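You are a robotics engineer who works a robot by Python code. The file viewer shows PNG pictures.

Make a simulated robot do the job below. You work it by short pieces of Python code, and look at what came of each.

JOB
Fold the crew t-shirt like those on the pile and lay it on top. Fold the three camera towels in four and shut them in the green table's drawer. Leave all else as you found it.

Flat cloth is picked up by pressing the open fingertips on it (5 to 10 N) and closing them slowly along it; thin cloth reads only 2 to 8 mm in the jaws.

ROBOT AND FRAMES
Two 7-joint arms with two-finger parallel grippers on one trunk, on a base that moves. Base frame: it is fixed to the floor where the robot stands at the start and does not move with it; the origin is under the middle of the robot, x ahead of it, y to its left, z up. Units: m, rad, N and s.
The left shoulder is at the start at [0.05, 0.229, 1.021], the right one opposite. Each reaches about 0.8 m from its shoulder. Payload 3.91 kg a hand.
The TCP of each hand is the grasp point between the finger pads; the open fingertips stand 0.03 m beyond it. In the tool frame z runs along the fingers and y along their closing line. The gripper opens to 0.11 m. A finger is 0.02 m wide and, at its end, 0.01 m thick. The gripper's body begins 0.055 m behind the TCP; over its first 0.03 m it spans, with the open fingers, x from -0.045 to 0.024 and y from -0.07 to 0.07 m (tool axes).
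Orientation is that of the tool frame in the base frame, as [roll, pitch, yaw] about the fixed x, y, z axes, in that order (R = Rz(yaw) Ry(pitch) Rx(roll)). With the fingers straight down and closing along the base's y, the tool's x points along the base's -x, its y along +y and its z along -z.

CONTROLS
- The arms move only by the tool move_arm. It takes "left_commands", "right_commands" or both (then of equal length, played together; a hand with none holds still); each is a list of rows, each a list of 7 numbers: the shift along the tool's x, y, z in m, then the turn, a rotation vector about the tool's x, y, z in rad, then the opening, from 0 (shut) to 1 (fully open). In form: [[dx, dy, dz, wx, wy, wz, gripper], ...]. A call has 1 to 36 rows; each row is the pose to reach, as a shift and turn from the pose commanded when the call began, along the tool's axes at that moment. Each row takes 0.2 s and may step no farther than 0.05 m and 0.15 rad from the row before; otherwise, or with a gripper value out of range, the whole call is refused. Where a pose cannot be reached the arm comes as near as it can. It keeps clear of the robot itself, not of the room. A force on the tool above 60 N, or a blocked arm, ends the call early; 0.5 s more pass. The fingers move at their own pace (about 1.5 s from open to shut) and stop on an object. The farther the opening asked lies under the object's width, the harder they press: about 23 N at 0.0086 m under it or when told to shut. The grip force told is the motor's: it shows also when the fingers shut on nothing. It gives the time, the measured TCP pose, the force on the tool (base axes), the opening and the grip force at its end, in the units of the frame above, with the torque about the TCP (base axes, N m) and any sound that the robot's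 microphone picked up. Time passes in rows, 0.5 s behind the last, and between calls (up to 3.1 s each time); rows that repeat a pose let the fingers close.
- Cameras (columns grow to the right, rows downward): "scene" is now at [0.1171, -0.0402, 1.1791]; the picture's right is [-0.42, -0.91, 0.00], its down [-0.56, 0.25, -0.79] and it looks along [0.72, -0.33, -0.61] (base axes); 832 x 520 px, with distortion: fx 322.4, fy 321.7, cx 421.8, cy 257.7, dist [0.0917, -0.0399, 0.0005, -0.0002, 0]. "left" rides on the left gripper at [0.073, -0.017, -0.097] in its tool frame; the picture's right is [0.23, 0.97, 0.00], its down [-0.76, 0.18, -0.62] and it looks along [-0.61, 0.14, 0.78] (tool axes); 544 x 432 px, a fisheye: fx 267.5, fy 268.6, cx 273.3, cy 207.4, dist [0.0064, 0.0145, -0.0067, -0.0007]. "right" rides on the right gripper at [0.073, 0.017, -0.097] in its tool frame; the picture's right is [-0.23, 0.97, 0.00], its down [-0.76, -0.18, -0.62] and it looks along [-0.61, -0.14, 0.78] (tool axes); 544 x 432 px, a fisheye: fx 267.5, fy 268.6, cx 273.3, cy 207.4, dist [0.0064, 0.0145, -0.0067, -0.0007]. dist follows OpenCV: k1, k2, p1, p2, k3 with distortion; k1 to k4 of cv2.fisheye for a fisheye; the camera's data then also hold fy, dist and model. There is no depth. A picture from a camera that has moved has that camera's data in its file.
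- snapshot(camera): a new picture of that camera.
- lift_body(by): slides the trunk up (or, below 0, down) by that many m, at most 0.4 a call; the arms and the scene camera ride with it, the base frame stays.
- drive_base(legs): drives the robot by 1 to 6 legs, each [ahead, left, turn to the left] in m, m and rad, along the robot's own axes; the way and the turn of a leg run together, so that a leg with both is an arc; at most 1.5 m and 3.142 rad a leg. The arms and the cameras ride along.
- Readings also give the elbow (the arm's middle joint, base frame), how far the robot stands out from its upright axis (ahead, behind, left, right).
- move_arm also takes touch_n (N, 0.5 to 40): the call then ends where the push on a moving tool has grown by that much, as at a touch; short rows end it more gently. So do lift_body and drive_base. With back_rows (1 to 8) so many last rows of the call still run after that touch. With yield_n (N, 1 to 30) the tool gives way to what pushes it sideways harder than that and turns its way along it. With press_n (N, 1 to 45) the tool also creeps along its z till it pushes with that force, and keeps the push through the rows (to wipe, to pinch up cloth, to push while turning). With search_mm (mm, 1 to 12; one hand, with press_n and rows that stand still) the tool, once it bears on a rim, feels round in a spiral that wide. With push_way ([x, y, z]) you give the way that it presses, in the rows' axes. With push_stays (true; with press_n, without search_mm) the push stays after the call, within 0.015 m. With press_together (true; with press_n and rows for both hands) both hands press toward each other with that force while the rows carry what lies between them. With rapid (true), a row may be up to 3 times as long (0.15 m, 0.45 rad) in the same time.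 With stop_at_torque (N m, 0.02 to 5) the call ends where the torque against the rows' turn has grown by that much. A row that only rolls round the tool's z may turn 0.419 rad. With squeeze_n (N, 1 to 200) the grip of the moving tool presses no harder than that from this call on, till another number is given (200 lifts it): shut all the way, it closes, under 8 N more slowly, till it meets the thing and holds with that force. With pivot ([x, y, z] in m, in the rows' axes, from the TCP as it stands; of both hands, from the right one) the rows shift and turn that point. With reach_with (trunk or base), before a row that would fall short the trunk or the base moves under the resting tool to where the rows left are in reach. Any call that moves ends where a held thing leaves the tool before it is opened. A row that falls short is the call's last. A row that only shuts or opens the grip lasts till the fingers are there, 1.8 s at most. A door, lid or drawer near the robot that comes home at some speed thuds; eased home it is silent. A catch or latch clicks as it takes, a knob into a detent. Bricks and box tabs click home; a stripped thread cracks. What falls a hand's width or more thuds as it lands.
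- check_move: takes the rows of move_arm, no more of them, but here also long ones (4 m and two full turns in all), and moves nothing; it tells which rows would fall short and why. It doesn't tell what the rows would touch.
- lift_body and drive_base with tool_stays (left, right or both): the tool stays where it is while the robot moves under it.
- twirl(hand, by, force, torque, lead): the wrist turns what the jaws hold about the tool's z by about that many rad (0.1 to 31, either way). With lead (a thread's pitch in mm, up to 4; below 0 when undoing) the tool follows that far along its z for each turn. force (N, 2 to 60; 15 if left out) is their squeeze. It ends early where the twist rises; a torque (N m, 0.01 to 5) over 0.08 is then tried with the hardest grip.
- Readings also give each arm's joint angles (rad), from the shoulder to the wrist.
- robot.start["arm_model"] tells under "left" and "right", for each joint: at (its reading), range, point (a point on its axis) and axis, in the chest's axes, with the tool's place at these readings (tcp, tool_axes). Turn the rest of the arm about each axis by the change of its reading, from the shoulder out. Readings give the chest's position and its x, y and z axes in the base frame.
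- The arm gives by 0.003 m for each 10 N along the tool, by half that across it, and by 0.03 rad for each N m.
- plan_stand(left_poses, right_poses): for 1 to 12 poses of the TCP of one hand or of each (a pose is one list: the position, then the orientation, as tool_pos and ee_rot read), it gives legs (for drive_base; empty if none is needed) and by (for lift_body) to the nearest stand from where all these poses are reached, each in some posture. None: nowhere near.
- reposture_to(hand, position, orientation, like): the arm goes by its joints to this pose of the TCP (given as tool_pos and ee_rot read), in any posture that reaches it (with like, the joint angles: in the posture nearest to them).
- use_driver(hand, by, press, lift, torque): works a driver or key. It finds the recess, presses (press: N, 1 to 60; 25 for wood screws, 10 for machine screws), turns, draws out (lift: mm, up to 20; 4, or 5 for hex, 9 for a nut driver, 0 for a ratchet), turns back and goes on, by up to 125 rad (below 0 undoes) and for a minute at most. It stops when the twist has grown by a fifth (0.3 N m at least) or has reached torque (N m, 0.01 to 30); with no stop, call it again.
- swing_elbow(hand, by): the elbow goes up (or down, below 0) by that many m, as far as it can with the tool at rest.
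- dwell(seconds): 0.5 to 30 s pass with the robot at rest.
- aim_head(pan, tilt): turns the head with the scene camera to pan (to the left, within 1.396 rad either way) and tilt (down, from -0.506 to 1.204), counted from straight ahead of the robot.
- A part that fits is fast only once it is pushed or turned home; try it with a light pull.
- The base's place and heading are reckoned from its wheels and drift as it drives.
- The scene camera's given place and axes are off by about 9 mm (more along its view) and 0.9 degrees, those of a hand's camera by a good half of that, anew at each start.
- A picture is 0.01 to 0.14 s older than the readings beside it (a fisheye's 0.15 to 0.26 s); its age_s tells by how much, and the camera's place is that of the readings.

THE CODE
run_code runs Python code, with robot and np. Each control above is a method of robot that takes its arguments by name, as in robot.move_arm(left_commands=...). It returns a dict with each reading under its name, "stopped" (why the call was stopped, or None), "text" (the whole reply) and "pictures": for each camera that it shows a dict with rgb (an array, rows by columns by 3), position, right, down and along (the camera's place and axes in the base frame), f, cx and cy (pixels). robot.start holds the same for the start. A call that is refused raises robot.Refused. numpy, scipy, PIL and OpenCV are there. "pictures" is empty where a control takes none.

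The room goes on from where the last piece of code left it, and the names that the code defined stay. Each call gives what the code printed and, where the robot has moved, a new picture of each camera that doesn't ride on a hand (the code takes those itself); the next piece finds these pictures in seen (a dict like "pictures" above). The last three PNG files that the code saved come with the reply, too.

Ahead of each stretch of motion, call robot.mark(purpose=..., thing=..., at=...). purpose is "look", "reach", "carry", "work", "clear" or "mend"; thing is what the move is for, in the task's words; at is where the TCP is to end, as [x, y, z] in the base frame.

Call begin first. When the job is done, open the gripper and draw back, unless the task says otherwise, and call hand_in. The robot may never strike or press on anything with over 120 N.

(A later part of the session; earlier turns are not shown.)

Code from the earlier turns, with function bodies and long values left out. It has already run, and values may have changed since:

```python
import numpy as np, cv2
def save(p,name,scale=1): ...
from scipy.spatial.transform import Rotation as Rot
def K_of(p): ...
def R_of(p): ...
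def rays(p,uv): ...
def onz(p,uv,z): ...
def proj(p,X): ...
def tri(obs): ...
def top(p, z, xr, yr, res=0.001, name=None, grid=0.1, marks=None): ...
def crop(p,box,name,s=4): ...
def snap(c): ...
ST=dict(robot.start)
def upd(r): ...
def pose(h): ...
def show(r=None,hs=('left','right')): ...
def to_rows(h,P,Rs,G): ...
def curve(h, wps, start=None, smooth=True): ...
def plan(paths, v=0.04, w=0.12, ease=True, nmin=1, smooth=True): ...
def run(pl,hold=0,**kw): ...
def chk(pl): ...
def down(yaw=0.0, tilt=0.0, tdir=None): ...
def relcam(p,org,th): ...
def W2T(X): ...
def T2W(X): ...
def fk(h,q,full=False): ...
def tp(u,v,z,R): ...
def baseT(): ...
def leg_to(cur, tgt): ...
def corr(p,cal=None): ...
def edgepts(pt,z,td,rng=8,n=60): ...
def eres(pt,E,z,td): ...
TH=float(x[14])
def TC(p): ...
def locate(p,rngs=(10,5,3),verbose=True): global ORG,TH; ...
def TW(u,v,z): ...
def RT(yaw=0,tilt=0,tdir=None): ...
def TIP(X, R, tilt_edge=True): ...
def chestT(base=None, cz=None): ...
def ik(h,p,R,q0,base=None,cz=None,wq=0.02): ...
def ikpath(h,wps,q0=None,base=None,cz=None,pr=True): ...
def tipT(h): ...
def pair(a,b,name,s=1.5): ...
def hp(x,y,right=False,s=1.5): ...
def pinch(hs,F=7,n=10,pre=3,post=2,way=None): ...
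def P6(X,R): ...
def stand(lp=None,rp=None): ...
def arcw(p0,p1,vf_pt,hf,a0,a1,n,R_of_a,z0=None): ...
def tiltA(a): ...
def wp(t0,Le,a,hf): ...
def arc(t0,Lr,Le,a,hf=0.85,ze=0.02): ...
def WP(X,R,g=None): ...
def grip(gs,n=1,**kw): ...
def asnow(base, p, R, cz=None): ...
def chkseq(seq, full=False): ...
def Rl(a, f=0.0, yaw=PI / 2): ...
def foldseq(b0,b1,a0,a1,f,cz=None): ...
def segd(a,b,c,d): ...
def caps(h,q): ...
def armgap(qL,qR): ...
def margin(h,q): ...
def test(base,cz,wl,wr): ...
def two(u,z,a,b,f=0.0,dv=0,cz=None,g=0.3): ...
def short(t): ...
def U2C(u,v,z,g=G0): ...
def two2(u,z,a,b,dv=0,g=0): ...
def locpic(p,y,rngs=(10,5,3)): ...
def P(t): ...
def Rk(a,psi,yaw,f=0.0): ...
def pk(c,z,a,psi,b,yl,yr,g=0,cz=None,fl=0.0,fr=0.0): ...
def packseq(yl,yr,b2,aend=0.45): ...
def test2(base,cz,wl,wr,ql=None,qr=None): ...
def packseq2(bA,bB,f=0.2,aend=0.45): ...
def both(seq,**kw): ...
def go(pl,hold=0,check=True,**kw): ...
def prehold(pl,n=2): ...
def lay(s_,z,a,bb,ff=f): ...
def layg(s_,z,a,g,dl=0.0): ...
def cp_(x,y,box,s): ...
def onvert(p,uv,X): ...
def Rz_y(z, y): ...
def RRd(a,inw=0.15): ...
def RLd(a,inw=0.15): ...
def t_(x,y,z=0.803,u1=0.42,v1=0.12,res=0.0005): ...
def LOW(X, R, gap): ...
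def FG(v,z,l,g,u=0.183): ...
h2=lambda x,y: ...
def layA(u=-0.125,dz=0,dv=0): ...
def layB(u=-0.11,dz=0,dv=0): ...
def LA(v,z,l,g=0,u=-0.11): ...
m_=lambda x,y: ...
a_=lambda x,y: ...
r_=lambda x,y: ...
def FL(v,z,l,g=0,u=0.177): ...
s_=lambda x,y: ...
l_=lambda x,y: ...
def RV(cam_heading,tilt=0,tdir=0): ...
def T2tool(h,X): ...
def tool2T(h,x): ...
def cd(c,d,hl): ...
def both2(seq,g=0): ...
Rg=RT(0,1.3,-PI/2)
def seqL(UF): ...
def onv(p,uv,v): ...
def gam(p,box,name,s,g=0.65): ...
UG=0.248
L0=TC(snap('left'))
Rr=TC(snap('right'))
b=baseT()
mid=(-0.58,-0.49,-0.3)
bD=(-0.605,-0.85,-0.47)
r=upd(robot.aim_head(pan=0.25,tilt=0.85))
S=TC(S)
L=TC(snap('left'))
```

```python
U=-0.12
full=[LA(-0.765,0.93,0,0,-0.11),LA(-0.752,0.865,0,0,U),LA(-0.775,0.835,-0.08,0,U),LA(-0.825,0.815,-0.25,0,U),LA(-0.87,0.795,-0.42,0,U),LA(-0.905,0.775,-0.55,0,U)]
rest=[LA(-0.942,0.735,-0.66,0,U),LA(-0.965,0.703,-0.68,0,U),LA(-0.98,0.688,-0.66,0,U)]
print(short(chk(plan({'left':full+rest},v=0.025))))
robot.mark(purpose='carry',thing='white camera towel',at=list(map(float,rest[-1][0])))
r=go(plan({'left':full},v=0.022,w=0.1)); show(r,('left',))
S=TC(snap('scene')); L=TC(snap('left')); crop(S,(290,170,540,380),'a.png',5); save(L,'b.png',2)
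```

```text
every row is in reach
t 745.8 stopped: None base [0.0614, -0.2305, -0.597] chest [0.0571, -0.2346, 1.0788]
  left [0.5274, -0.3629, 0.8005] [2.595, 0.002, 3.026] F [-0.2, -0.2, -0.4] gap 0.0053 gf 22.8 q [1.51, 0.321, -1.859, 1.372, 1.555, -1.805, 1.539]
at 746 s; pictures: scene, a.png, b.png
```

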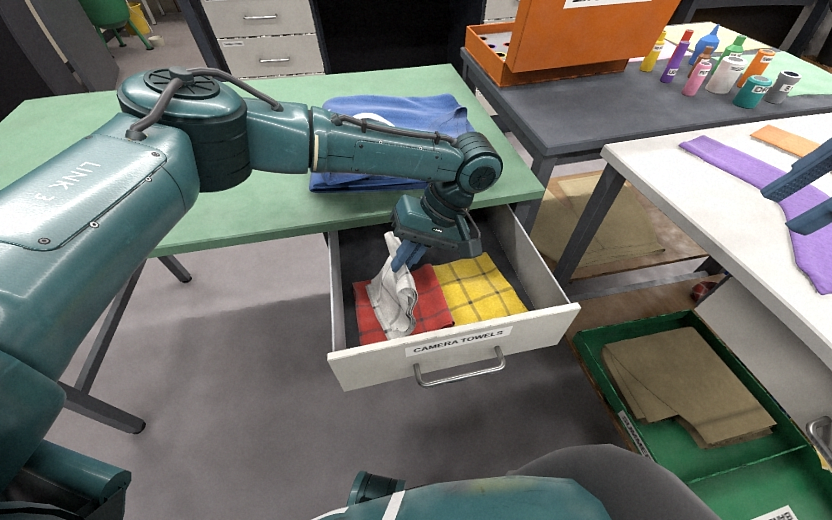

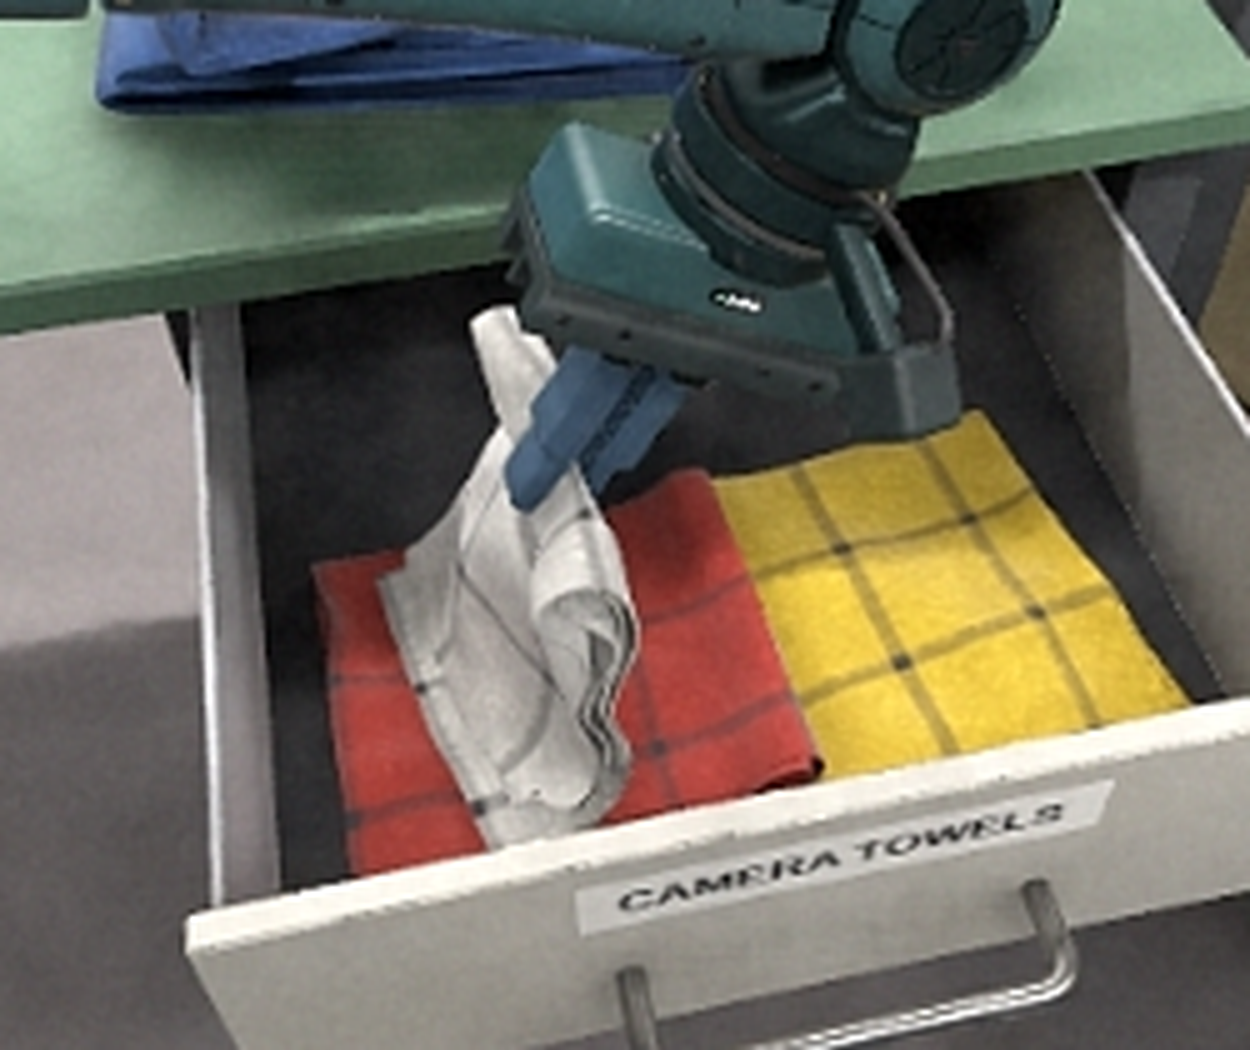

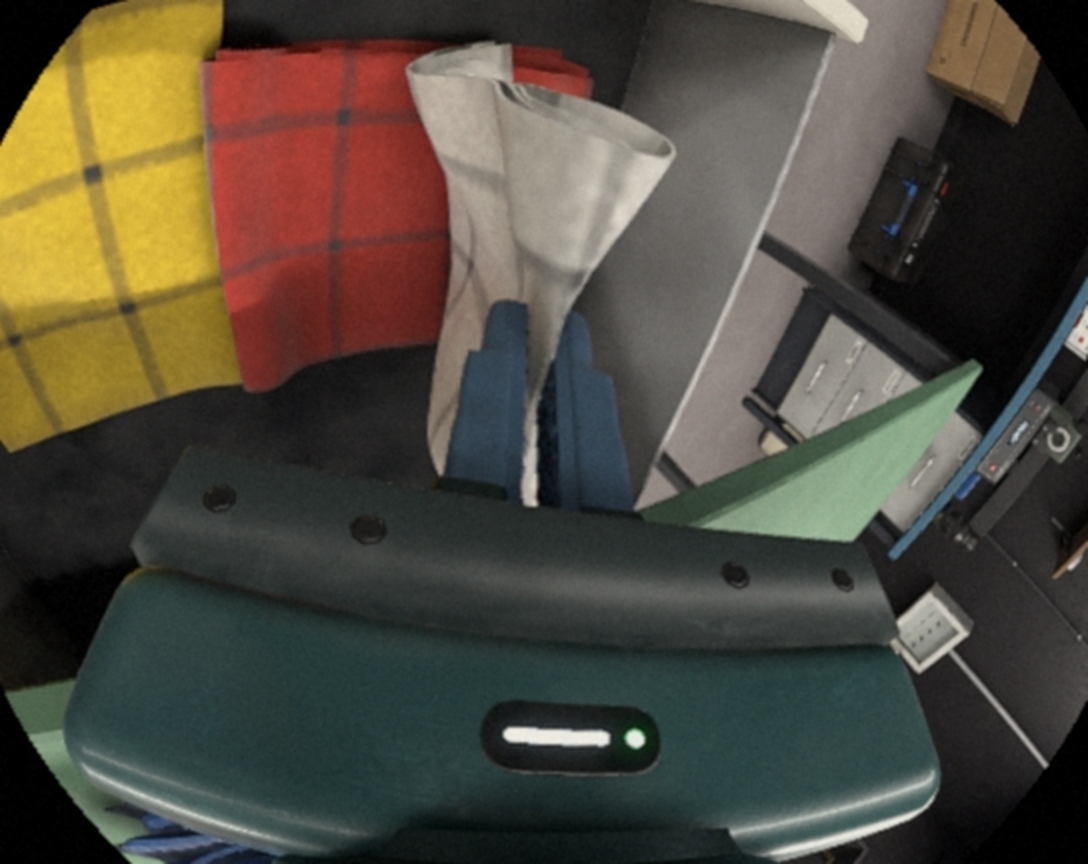

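```python
rest=[LA(-0.952,0.745,-0.64,0,U),LA(-0.988,0.716,-0.64,0,U),LA(-1.010,0.697,-0.6,0,U)]
pl=plan({'left':rest},v=0.016,w=0.08)
r=go(pl); show(r,('left',))
S=TC(snap('scene')); L=TC(snap('left')); crop(S,(320,200,540,380),'a.png',5); save(L,'b.png',2)
top(S,0.668,(-0.26,0.05),(-1.2,-0.76),0.0005,'t.png',0.05)
```

```text
t 748.5 stopped: None base [0.0614, -0.2305, -0.597] chest [0.0572, -0.2347, 1.0789]
  left [0.5153, -0.4676, 0.7214] [2.537, -0.003, 3.021] F [0.1, 0.1, -0.5] gap 0.0053 gf 23.1 q [1.262, -0.272, -1.909, 0.372, 1.457, -1.759, 1.168]
at 749 s; pictures: scene, a.png, b.png, t.png
```

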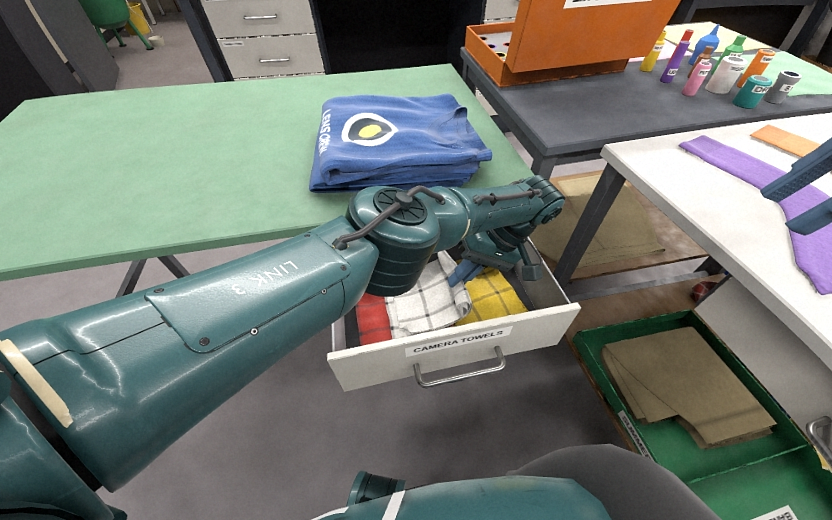

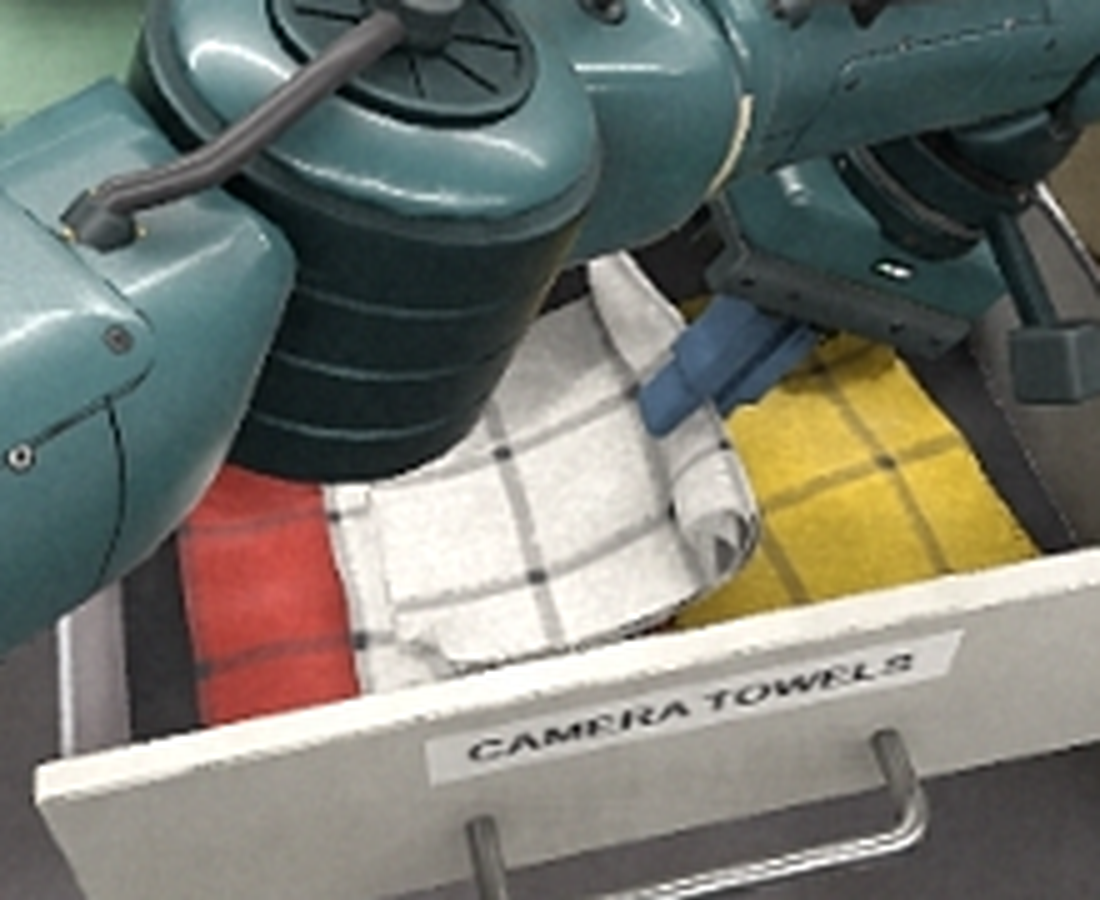

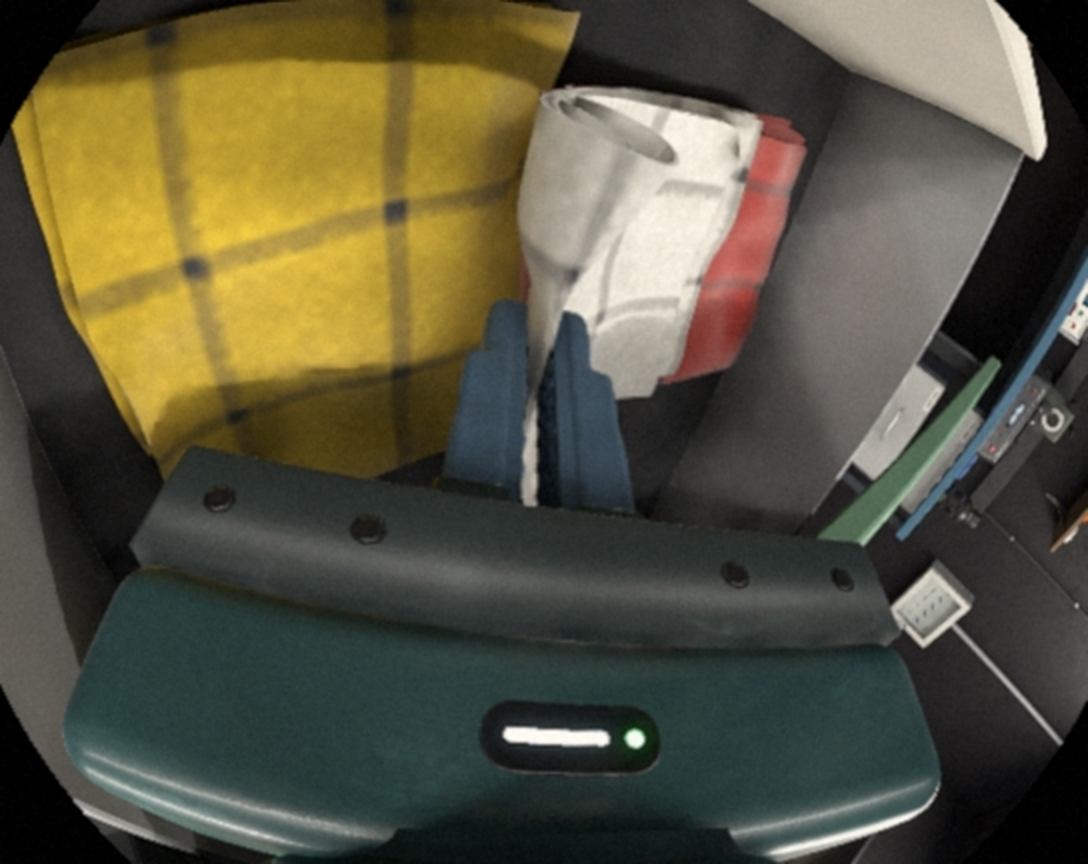

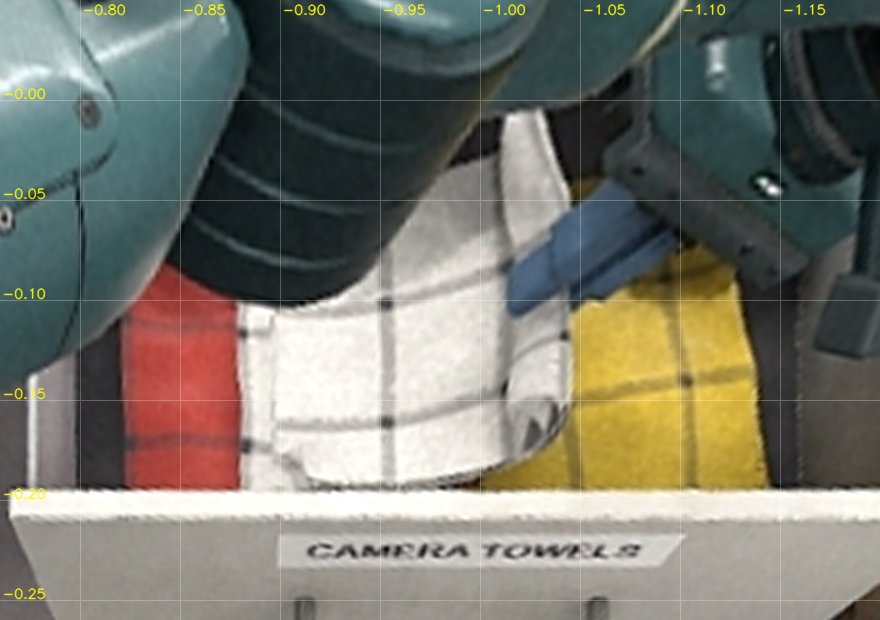

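```python
w1=[LA(-1.017,0.688,-0.58,0,U)]
w2=[LA(-1.036,0.688,-0.48,0.14,U),LA(-1.054,0.703,-0.36,0.14,U),LA(-1.045,0.75,-0.22,0.2,U),LA(-0.99,0.80,-0.05,0.35,U)]
t=chk(plan({'left':w1+w2},v=0.016)); print(short(t))
if t.startswith('every'):
    r=go(plan({'left':w1},v=0.006,ease=False))
    robot.mark(purpose='clear',thing='white camera towel',at=list(map(float,w2[-1][0])))
    grip({'left':0.14})
    r=go(plan({'left':w2},v=0.018,w=0.1)); show(r,('left',))
    S=TC(snap('scene')); L=TC(snap('left')); crop(S,(330,230,540,370),'a.png',6); save(L,'b.png',2)
    top(L,0.668,(-0.26,0.05),(-1.2,-0.76),0.0005,'t.png',0.05)
```

```text
every row is in reach
t 752.8 stopped: None base [0.0614, -0.2305, -0.597] chest [0.0571, -0.2348, 1.08]
  left [0.5192, -0.4328, 0.8302] [3.096, 0.002, 3.026] F [0.1, -0.1, 0.0] gap 0.0375 gf 0.0 q [1.531, 0.426, -1.702, 1.501, 1.541, -1.468, 1.559]
at 753 s; pictures: scene, a.png, b.png, t.png
```

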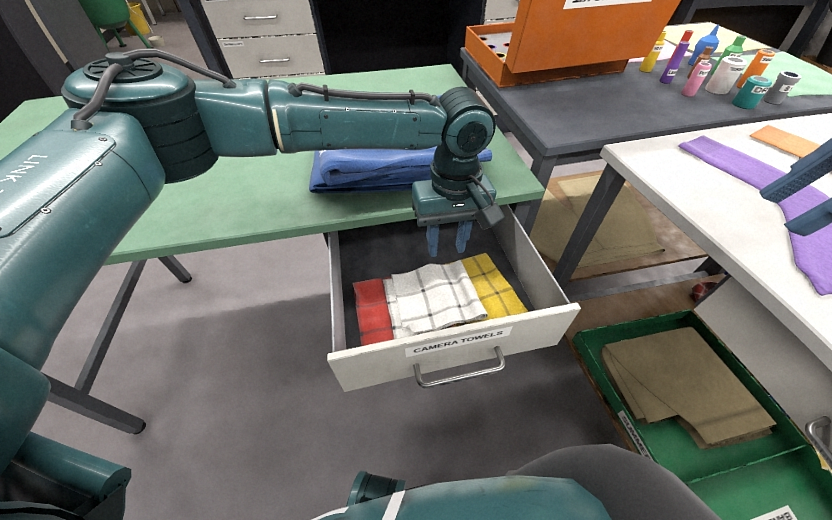

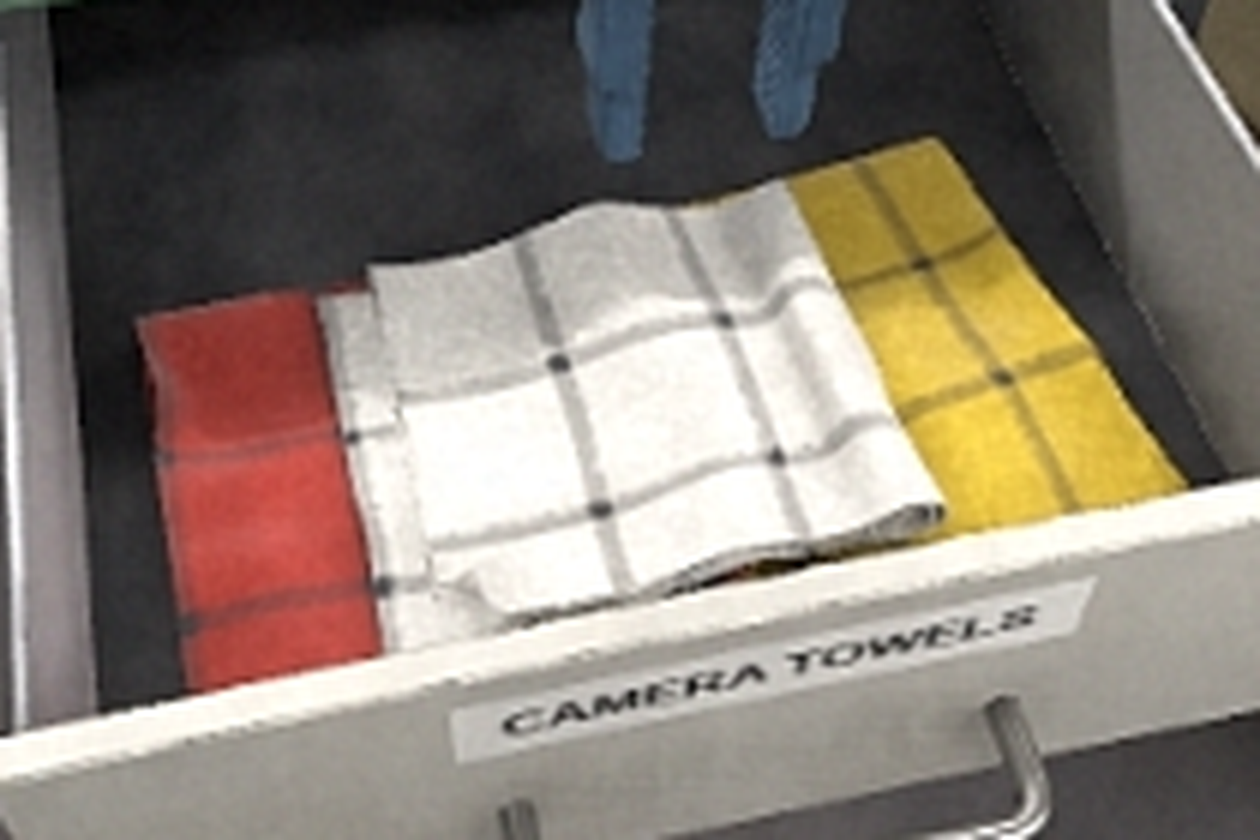

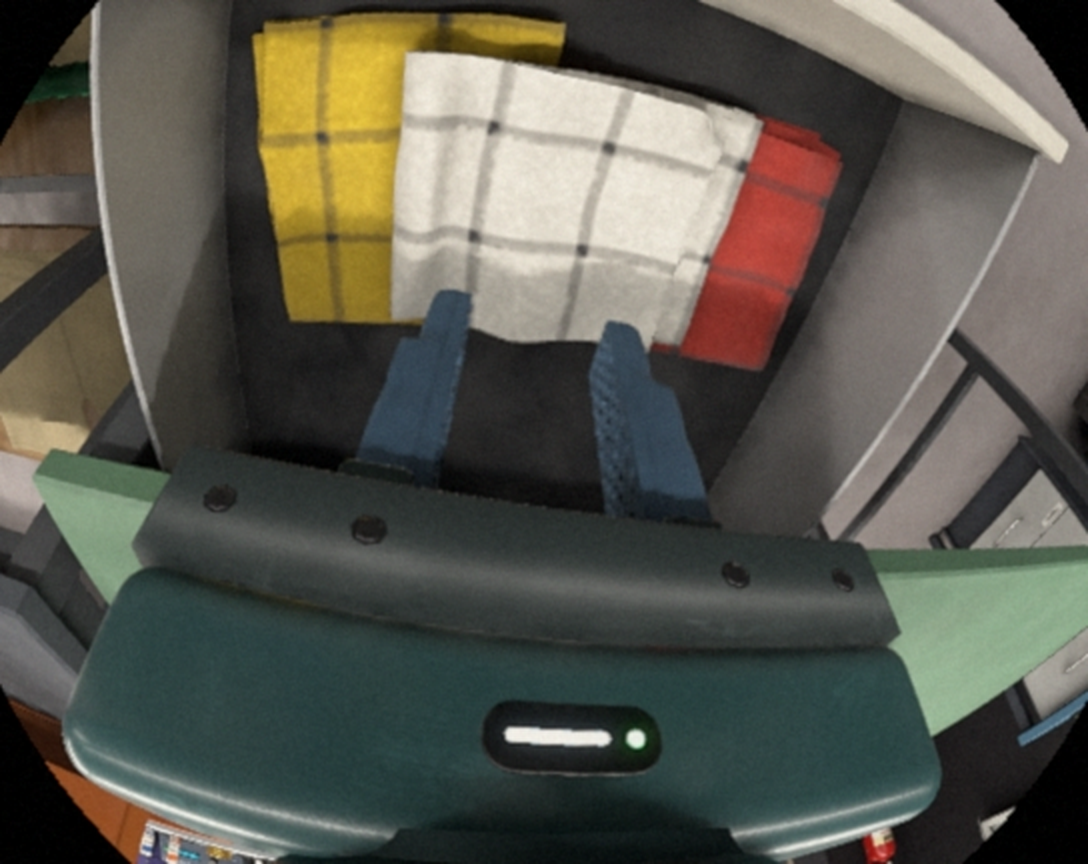

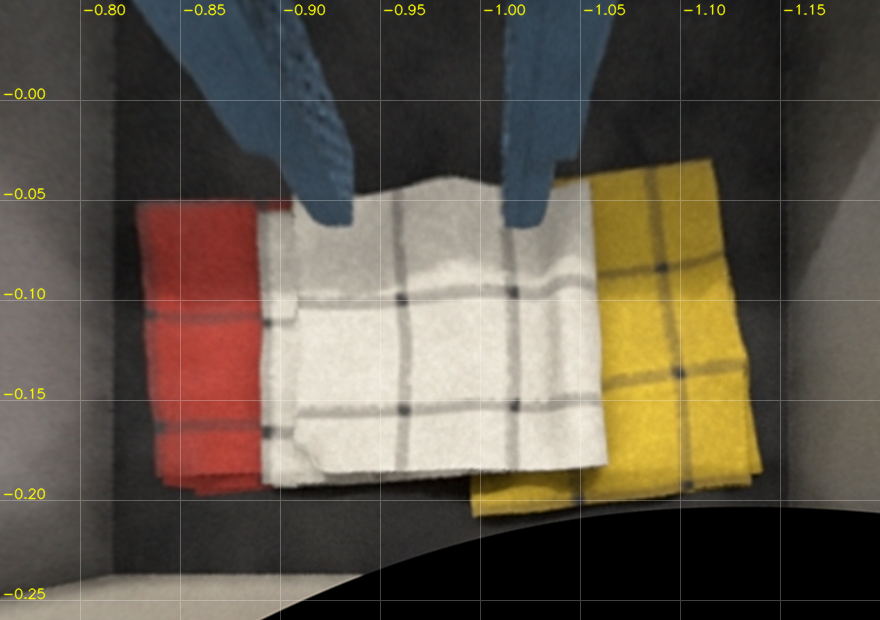

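```python
bs=(330,230,540,370)
for k,a,b in [('dot1',(560,362),(583,250)),('dot2',(601,509),(609,147)),('dot3',(724,319),(475,236)),('dot4',(777,457),(494,127)),('fold near',(943,510),(406,54))]:
    X,e=tri([(S,cp_(*a,bs,6)),(L,h2(*b))]); print(k,X.round(3),np.round(e,4))
print('bar',onz(S,[h2(850,771),h2(922,755),h2(1003,735)],0.684).round(3).tolist())
print('front top',onz(S,[h2(660,716),h2(1158,612)],0.757).round(3).tolist())
cp,cR=chestT()
for h,Rf in (('right',lambda a:RRd(a,0)),('left',lambda a:RLd(a,0.25))):
    for a in (1.25,1.1):
        R=Rf(a); v_=-1.0 if h=='right' else -0.97
        w=[WP([-0.33,v_,0.85],Rf(0.8),0.3),WP([-0.32,v_,0.70],R,0.3),WP([-0.267,v_,0.68],R,0.3),WP([-0.12,v_,0.68],R,0.1),WP([0.036,v_,0.68],R,0.1)]
        pl=plan({h:w},v=0.04); q=np.array(ST[h+'_joint angles']); E=[]
        for p,R2 in zip(*pl[h][:2]):
            q,e,pts=ik(h,p,R2,q); E.append(W2T(cp+cR.apply(pts[3][0])))
        E=np.array(E); print(h,a,short(chk(pl)),q.round(2),'elbow v',E[:,1].min().round(2),'z',E[:,2].min().round(2))
```

```text
dot1 [-0.099 -0.959  0.664] [0.0002 0.0002]
dot2 [-0.154 -0.96   0.658] [0.0006 0.0006]
dot3 [-0.098 -1.017  0.672] [0.0011 0.0011]
dot4 [-0.154 -1.018  0.669] [0.0016 0.0016]
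fold near [-0.181 -1.066  0.662] [0.0016 0.0016]
bar [[-0.293, -0.919, 0.684], [-0.294, -0.979, 0.684], [-0.292, -1.048, 0.684]]
front top [[-0.249, -0.788, 0.757], [-0.248, -1.184, 0.757]]
right 1.25 right : row 6, 7, 8, 9, 10, 11, 12, 13, 14, 15, 16 (row 6: joint 4 at its end (1 is at the shoulder) [ 1.09 -0.3  -2.27  0.57 -0.35 -0.56  0.79] elbow v -1.37 z 0.93
right 1.1 right : row 6, 7, 8, 9, 10, 11, 12, 13, 14, 15, 25 (row 6: joint 4 at its end (1 is at the shoulder) [ 1.19 -0.3  -2.31  0.65  0.02 -0.47  0.54] elbow v -1.37 z 0.96
left 1.25 left : row 12, 13, 14, 15, 16, 17, 18, 19, 20, 21 (row 12: the arm would meet the robot's body [ 1.37  0.21 -2.53  1.34  0.07 -1.24  1.7 ] elbow v -0.91 z 0.96
left 1.1 left : row 13, 14, 15, 16, 17, 18, 19, 20, 21, 22 (row 13: the arm would meet the robot's body [ 1.45  0.24 -2.53  1.4   0.17 -1.1   1.49] elbow v -0.91 z 0.98
at 753 s; pictures: scene
```

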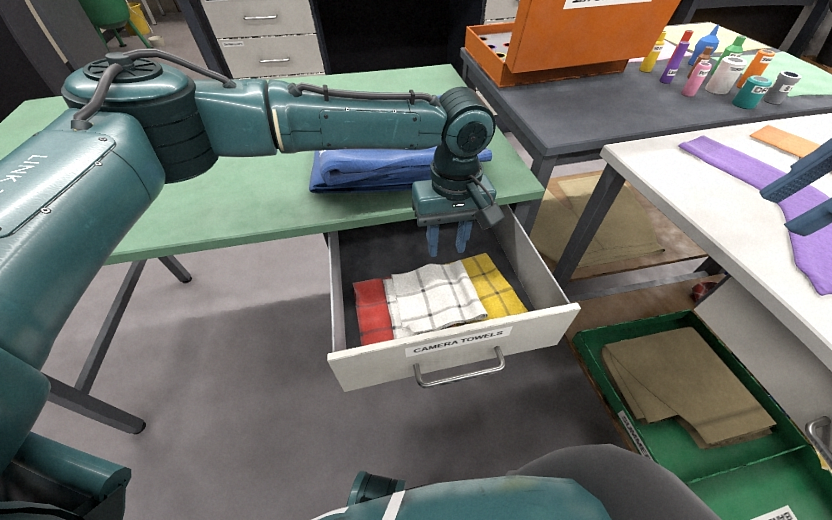

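```python
def PU(u,l,z=0.708,v=-0.965,h=-0.15,g=0.0): return WP([u-0.01*np.cos(l),v,z],RT(h,l,h),g)
app=[WP([-0.21,-0.975,0.805],RT(-0.1,0.3,-0.1),0.15),WP([-0.272,-0.965,0.775],RT(-0.15,0.5,-0.15),0.0),PU(-0.263,0.55,0.714)]
push=[PU(-0.16,0.85,0.711),PU(-0.06,1.15,0.708),PU(0.025,1.3,0.706)]
last=[PU(0.062,1.3,0.706)]
pl=plan({'left':app+push+last},v=0.03); print(short(chk(pl)))
q=np.array(ST['left_joint angles'])
for i,(p,R2) in enumerate(zip(*pl['left'][:2])):
    q,e,pts=ik('left',p,R2,q)
    if i%3==0: print(q.round(2),round(e,4),'elbow',W2T(cp+cR.apply(pts[3][0])).round(2),'wrist',W2T(cp+cR.apply(pts[5][0])).round(2))
p,R2,_=PU(0.05,1.3,0.706)
print([W2T(p+R2.apply(o)).round(3).tolist() for o in ([-0.045,0.025,-0.055],[-0.045,-0.025,-0.055],[-0.045,0.025,-0.11],[-0.024,0.07,-0.055],[0.024,0.07,-0.055],[0.073,-0.017,-0.097])])
```

```text
every row is in reach
[ 1.54  0.45 -1.72  1.61  1.49 -1.45  1.64] 0.0 elbow [-0.14 -0.7   1.07] wrist [-0.15 -0.99  1.02]
[ 1.59  0.42 -1.82  2.05  1.2  -1.49  2.06] 0.0001 elbow [-0.14 -0.71  1.08] wrist [-0.28 -0.97  1.01]
[ 1.5   0.21 -2.    2.18  0.9  -1.63  2.41] 0.0 elbow [-0.16 -0.77  1.05] wrist [-0.38 -0.95  0.95]
[ 1.43  0.16 -2.18  2.06  0.66 -1.64  2.48] 0.0 elbow [-0.17 -0.78  1.02] wrist [-0.38 -0.94  0.88]
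[ 1.46  0.21 -2.33  1.89  0.44 -1.58  2.47] 0.0 elbow [-0.16 -0.77  1.03] wrist [-0.31 -0.94  0.84]
[ 1.43  0.2  -2.44  1.64  0.25 -1.52  2.51] 0.0 elbow [-0.16 -0.76  1.02] wrist [-0.24 -0.93  0.79]
[ 1.4   0.2  -2.49  1.34  0.16 -1.33  2.52] 0.0 elbow [-0.16 -0.76  1.01] wrist [-0.16 -0.93  0.76]
[[-0.018, -0.93, 0.772], [-0.025, -0.979, 0.772], [-0.07, -0.922, 0.787], [-0.017, -0.885, 0.752], [-0.03, -0.883, 0.706], [-0.096, -0.961, 0.67]]
at 753 s; pictures: scene
```

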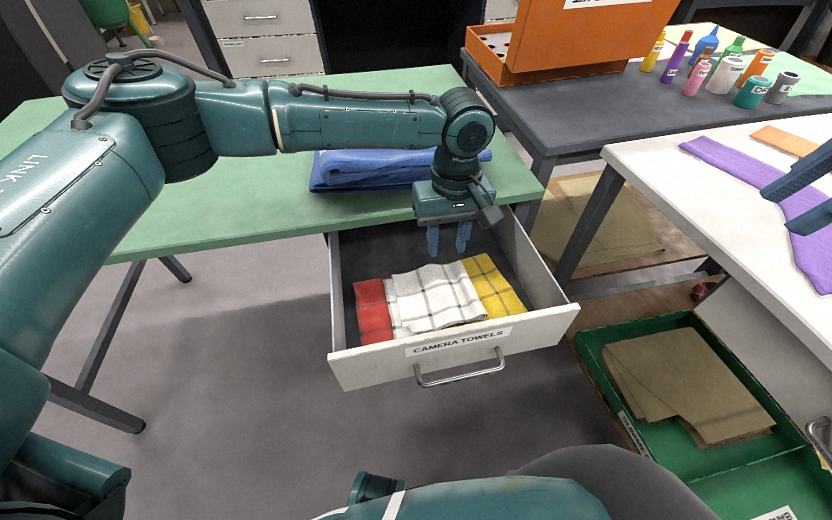

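```python
crop(L,(290,30,430,200),'a.png',6)
robot.mark(purpose='reach',thing="green table's drawer",at=list(map(float,app[-1][0])))
r=go(plan({'left':app},v=0.028,w=0.11)); show(r,('left',)); print(tipT('left'))
S=TC(snap('scene')); L=TC(snap('left')); crop(S,(300,200,600,420),'b.png',4); save(L,'c.png',2)
```

```text
t 755.3 stopped: None base [0.0614, -0.2305, -0.597] chest [0.057, -0.2349, 1.0802]
  left [0.3573, -0.3852, 0.7396] [3.138, 0.55, 2.877] F [0.4, -0.5, -0.3] gap 0.0 gf 17.2 q [1.419, 0.159, -2.108, 2.096, 0.771, -1.604, 2.464]
[-0.2710631  -0.96509692  0.71402443]
at 755 s; pictures: scene, a.png, b.png, c.png
```

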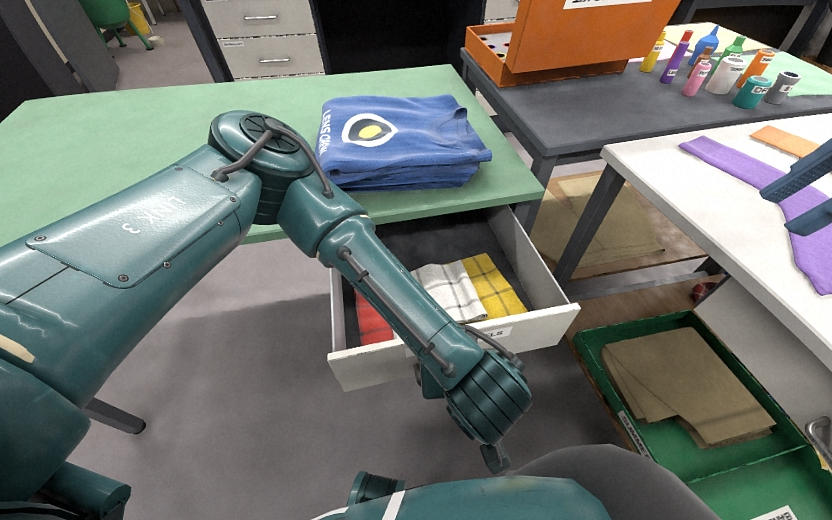

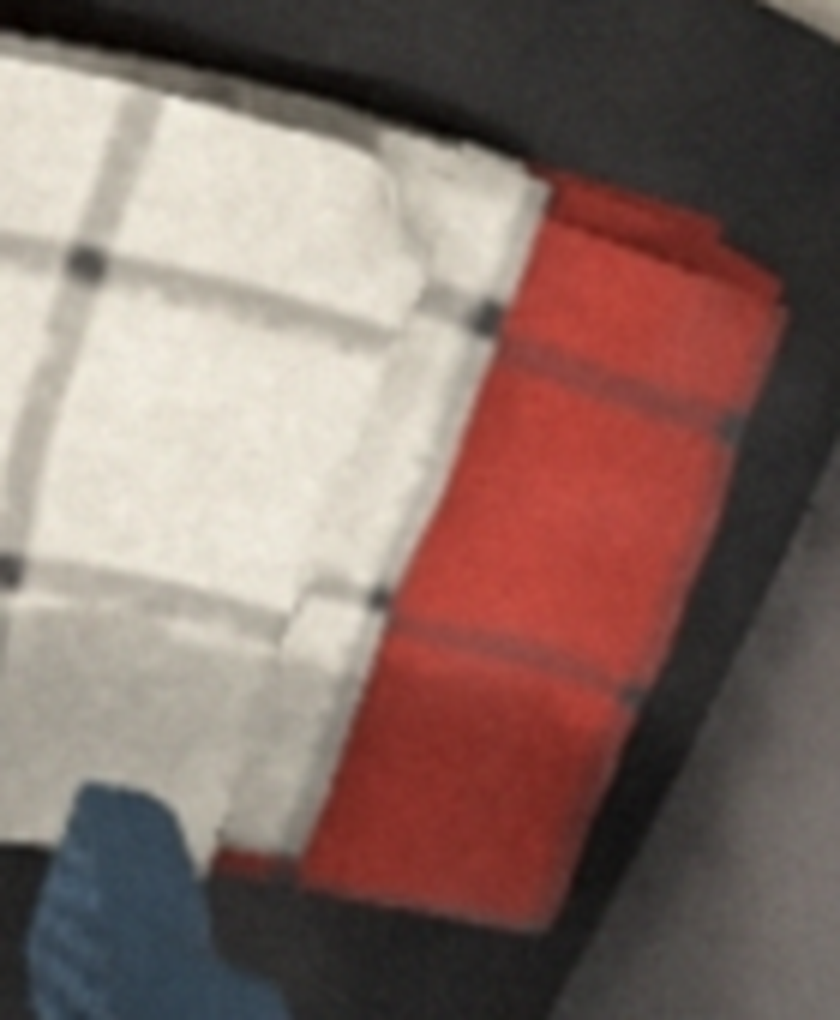

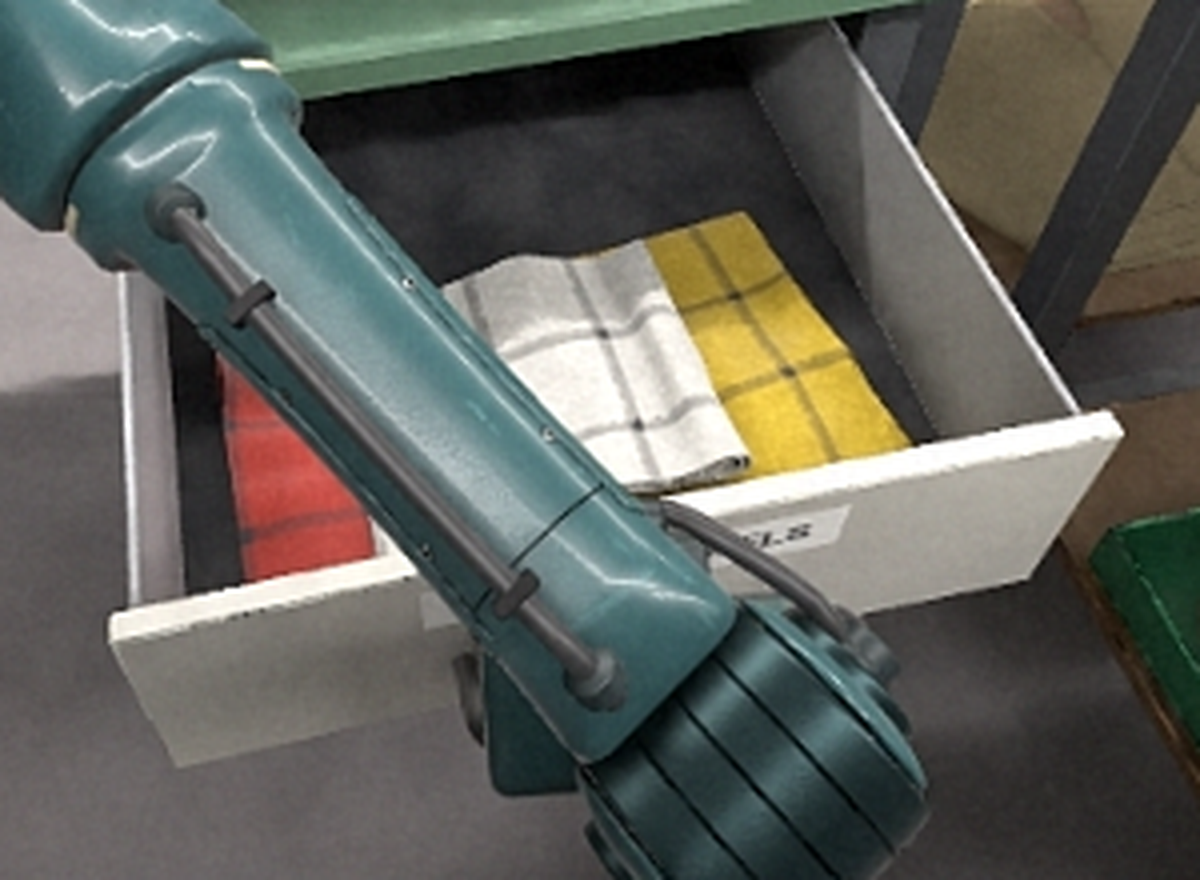

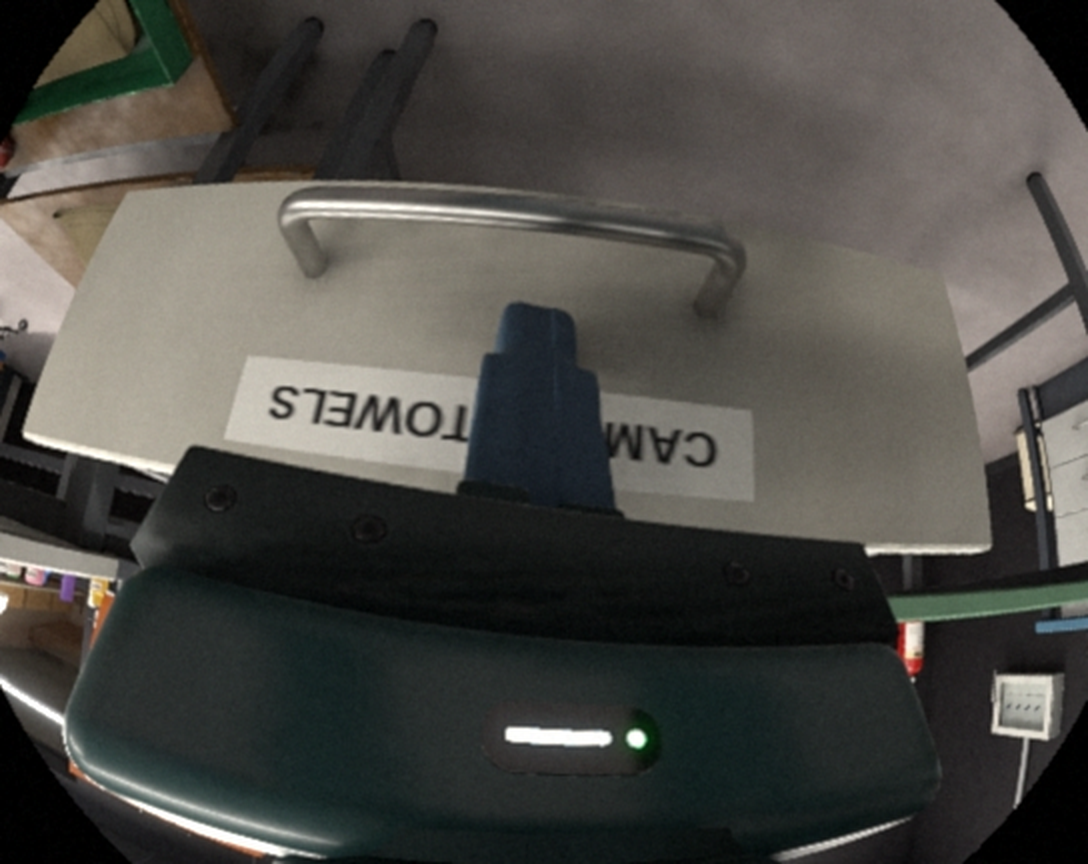

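```python
print('posts',onz(L,[h2(315,268),h2(708,308)],0.684).round(3).tolist(),'bar',onz(L,[h2(520,210)],0.684).round(3).tolist())
robot.mark(purpose='work',thing="green table's drawer",at=list(map(float,PU(0.05,1.3,0.706)[0])))
pl=plan({'left':[PU(-0.245,0.58,0.714),PU(-0.16,0.85,0.712),PU(-0.06,1.15,0.709),PU(0.022,1.3,0.707)]},v=0.016,w=0.08)
r=go(pl); show(r,('left',)); print(tipT('left')); print([l for l in r['text'].split('\n') if 'ound' in l])
S=TC(snap('scene')); L=TC(snap('left')); crop(S,(280,150,600,380),'b.png',4); save(L,'c.png',2)
```

```text
posts [[-0.25, -1.052, 0.684], [-0.253, -0.913, 0.684]] bar [[-0.288, -0.977, 0.684]]
NOTE left ends 0.006 from its aim
t 759.5 stopped: None base [0.0614, -0.2305, -0.597] chest [0.0559, -0.2346, 1.0797]
  left [0.6273, -0.4172, 0.7163] [3.133, 1.305, 2.86] F [-10.7, 2.9, 5.2] gap 0.0 gf 18.1 q [1.236, 0.34, -2.185, 1.436, -0.059, -1.442, 2.297]
[ 0.01389884 -0.96744112  0.70841996]
[]
at 759 s; pictures: scene, b.png, c.png
```

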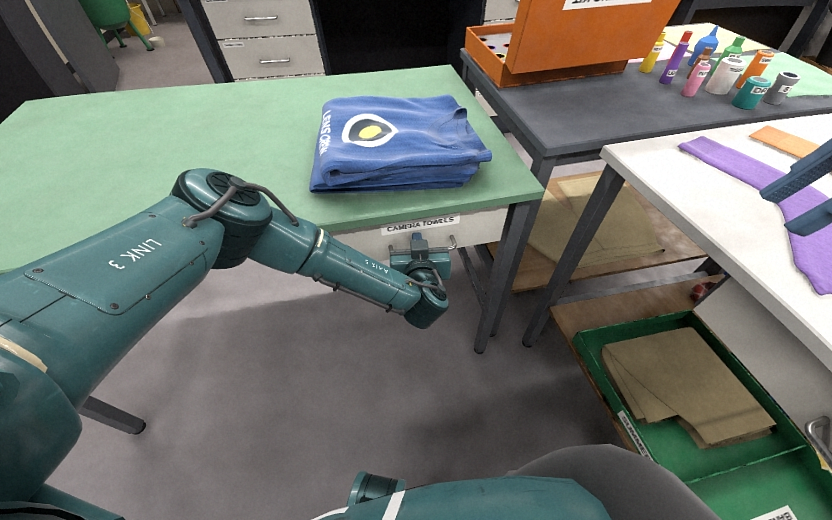

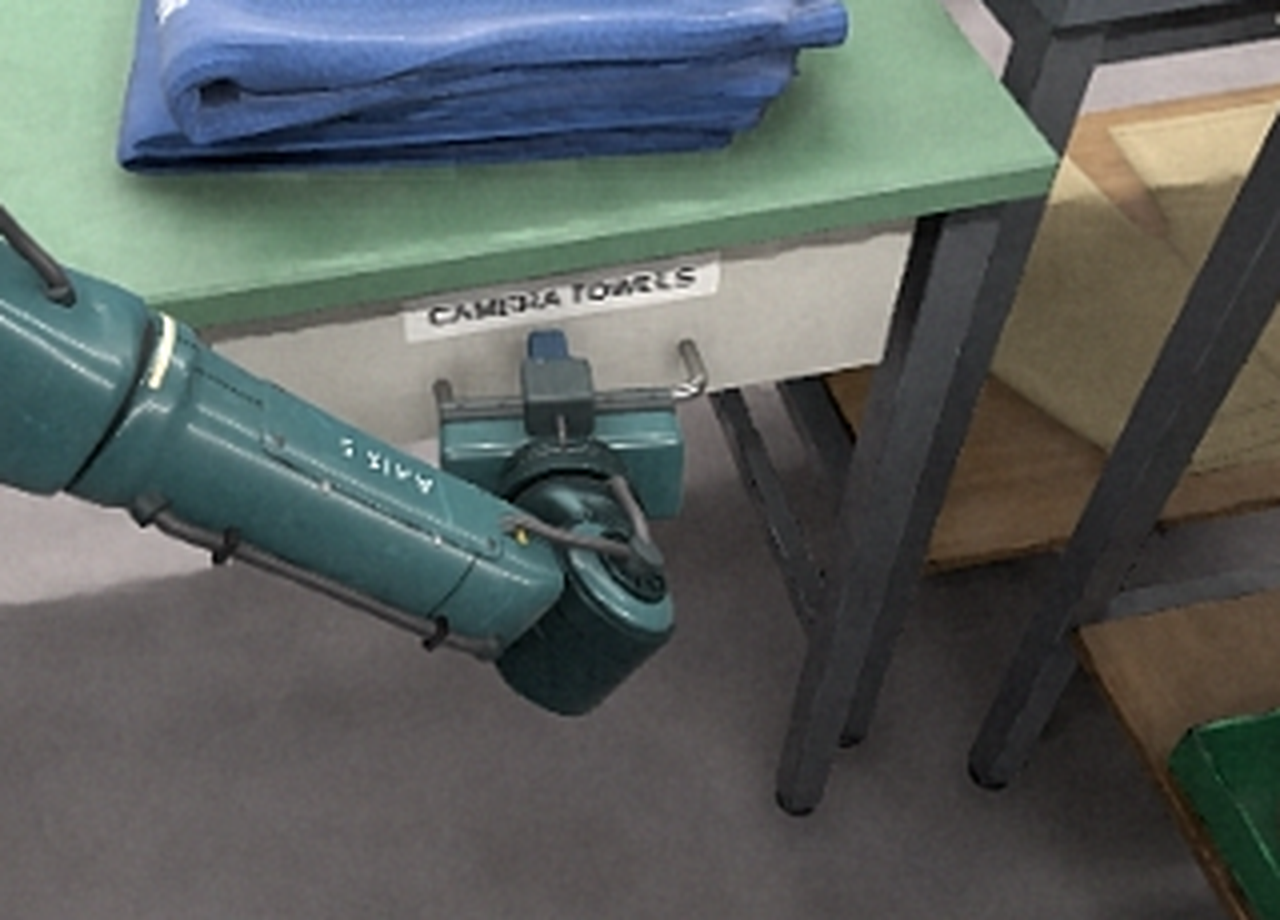

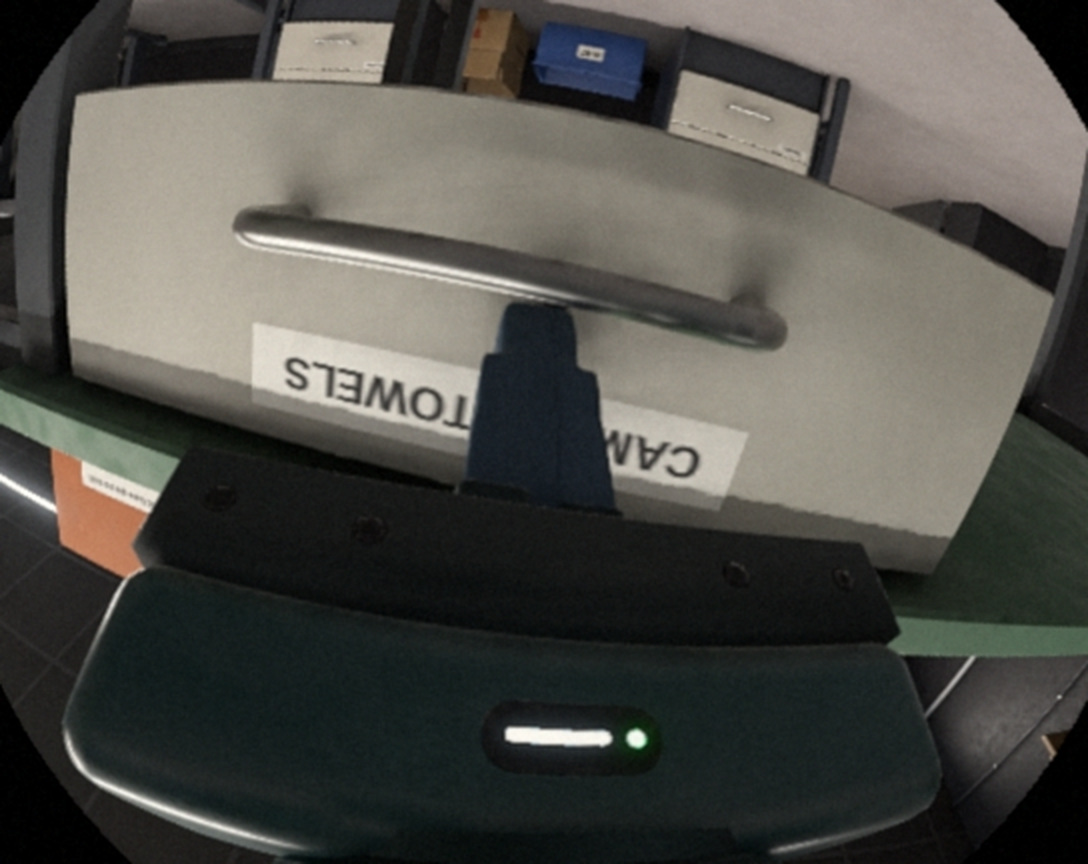

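```python
p,R=pose('left'); du=Rot.from_euler('z',TH).apply([1,0,0])
rows=[list(map(float,R.inv().apply(du*d+np.array([0,0,-0.002])*min(1,d/0.02))))+[0,0,0,0.0] for d in np.arange(0.004,0.0481,0.004)]
r=upd(robot.move_arm(left_commands=rows,touch_n=10)); show(r,('left',)); print(tipT('left')); print([l for l in r['text'].split('\n') if 'ound' in l or 'click' in l])
S=TC(snap('scene')); L=TC(snap('left')); crop(S,(280,150,600,380),'b.png',4); save(L,'c.png',2)
```

```text
t 761.8 stopped: stopped in row 9 (left hand): the force on the tool changed by as much as was asked; the commanded pose now lies on the row's line, as far along as the tool got base [0.0616, -0.2306, -0.597] chest [0.057, -0.2347, 1.0795]
  left [0.6518, -0.4205, 0.7134] [3.126, 1.304, 2.854] F [-4.2, -0.3, 1.1] gap 0.0 gf 17.5 q [1.229, 0.346, -2.164, 1.354, -0.068, -1.36, 2.283]
[ 0.03861484 -0.96780335  0.70549169]
[]
at 762 s; pictures: scene, b.png, c.png
```

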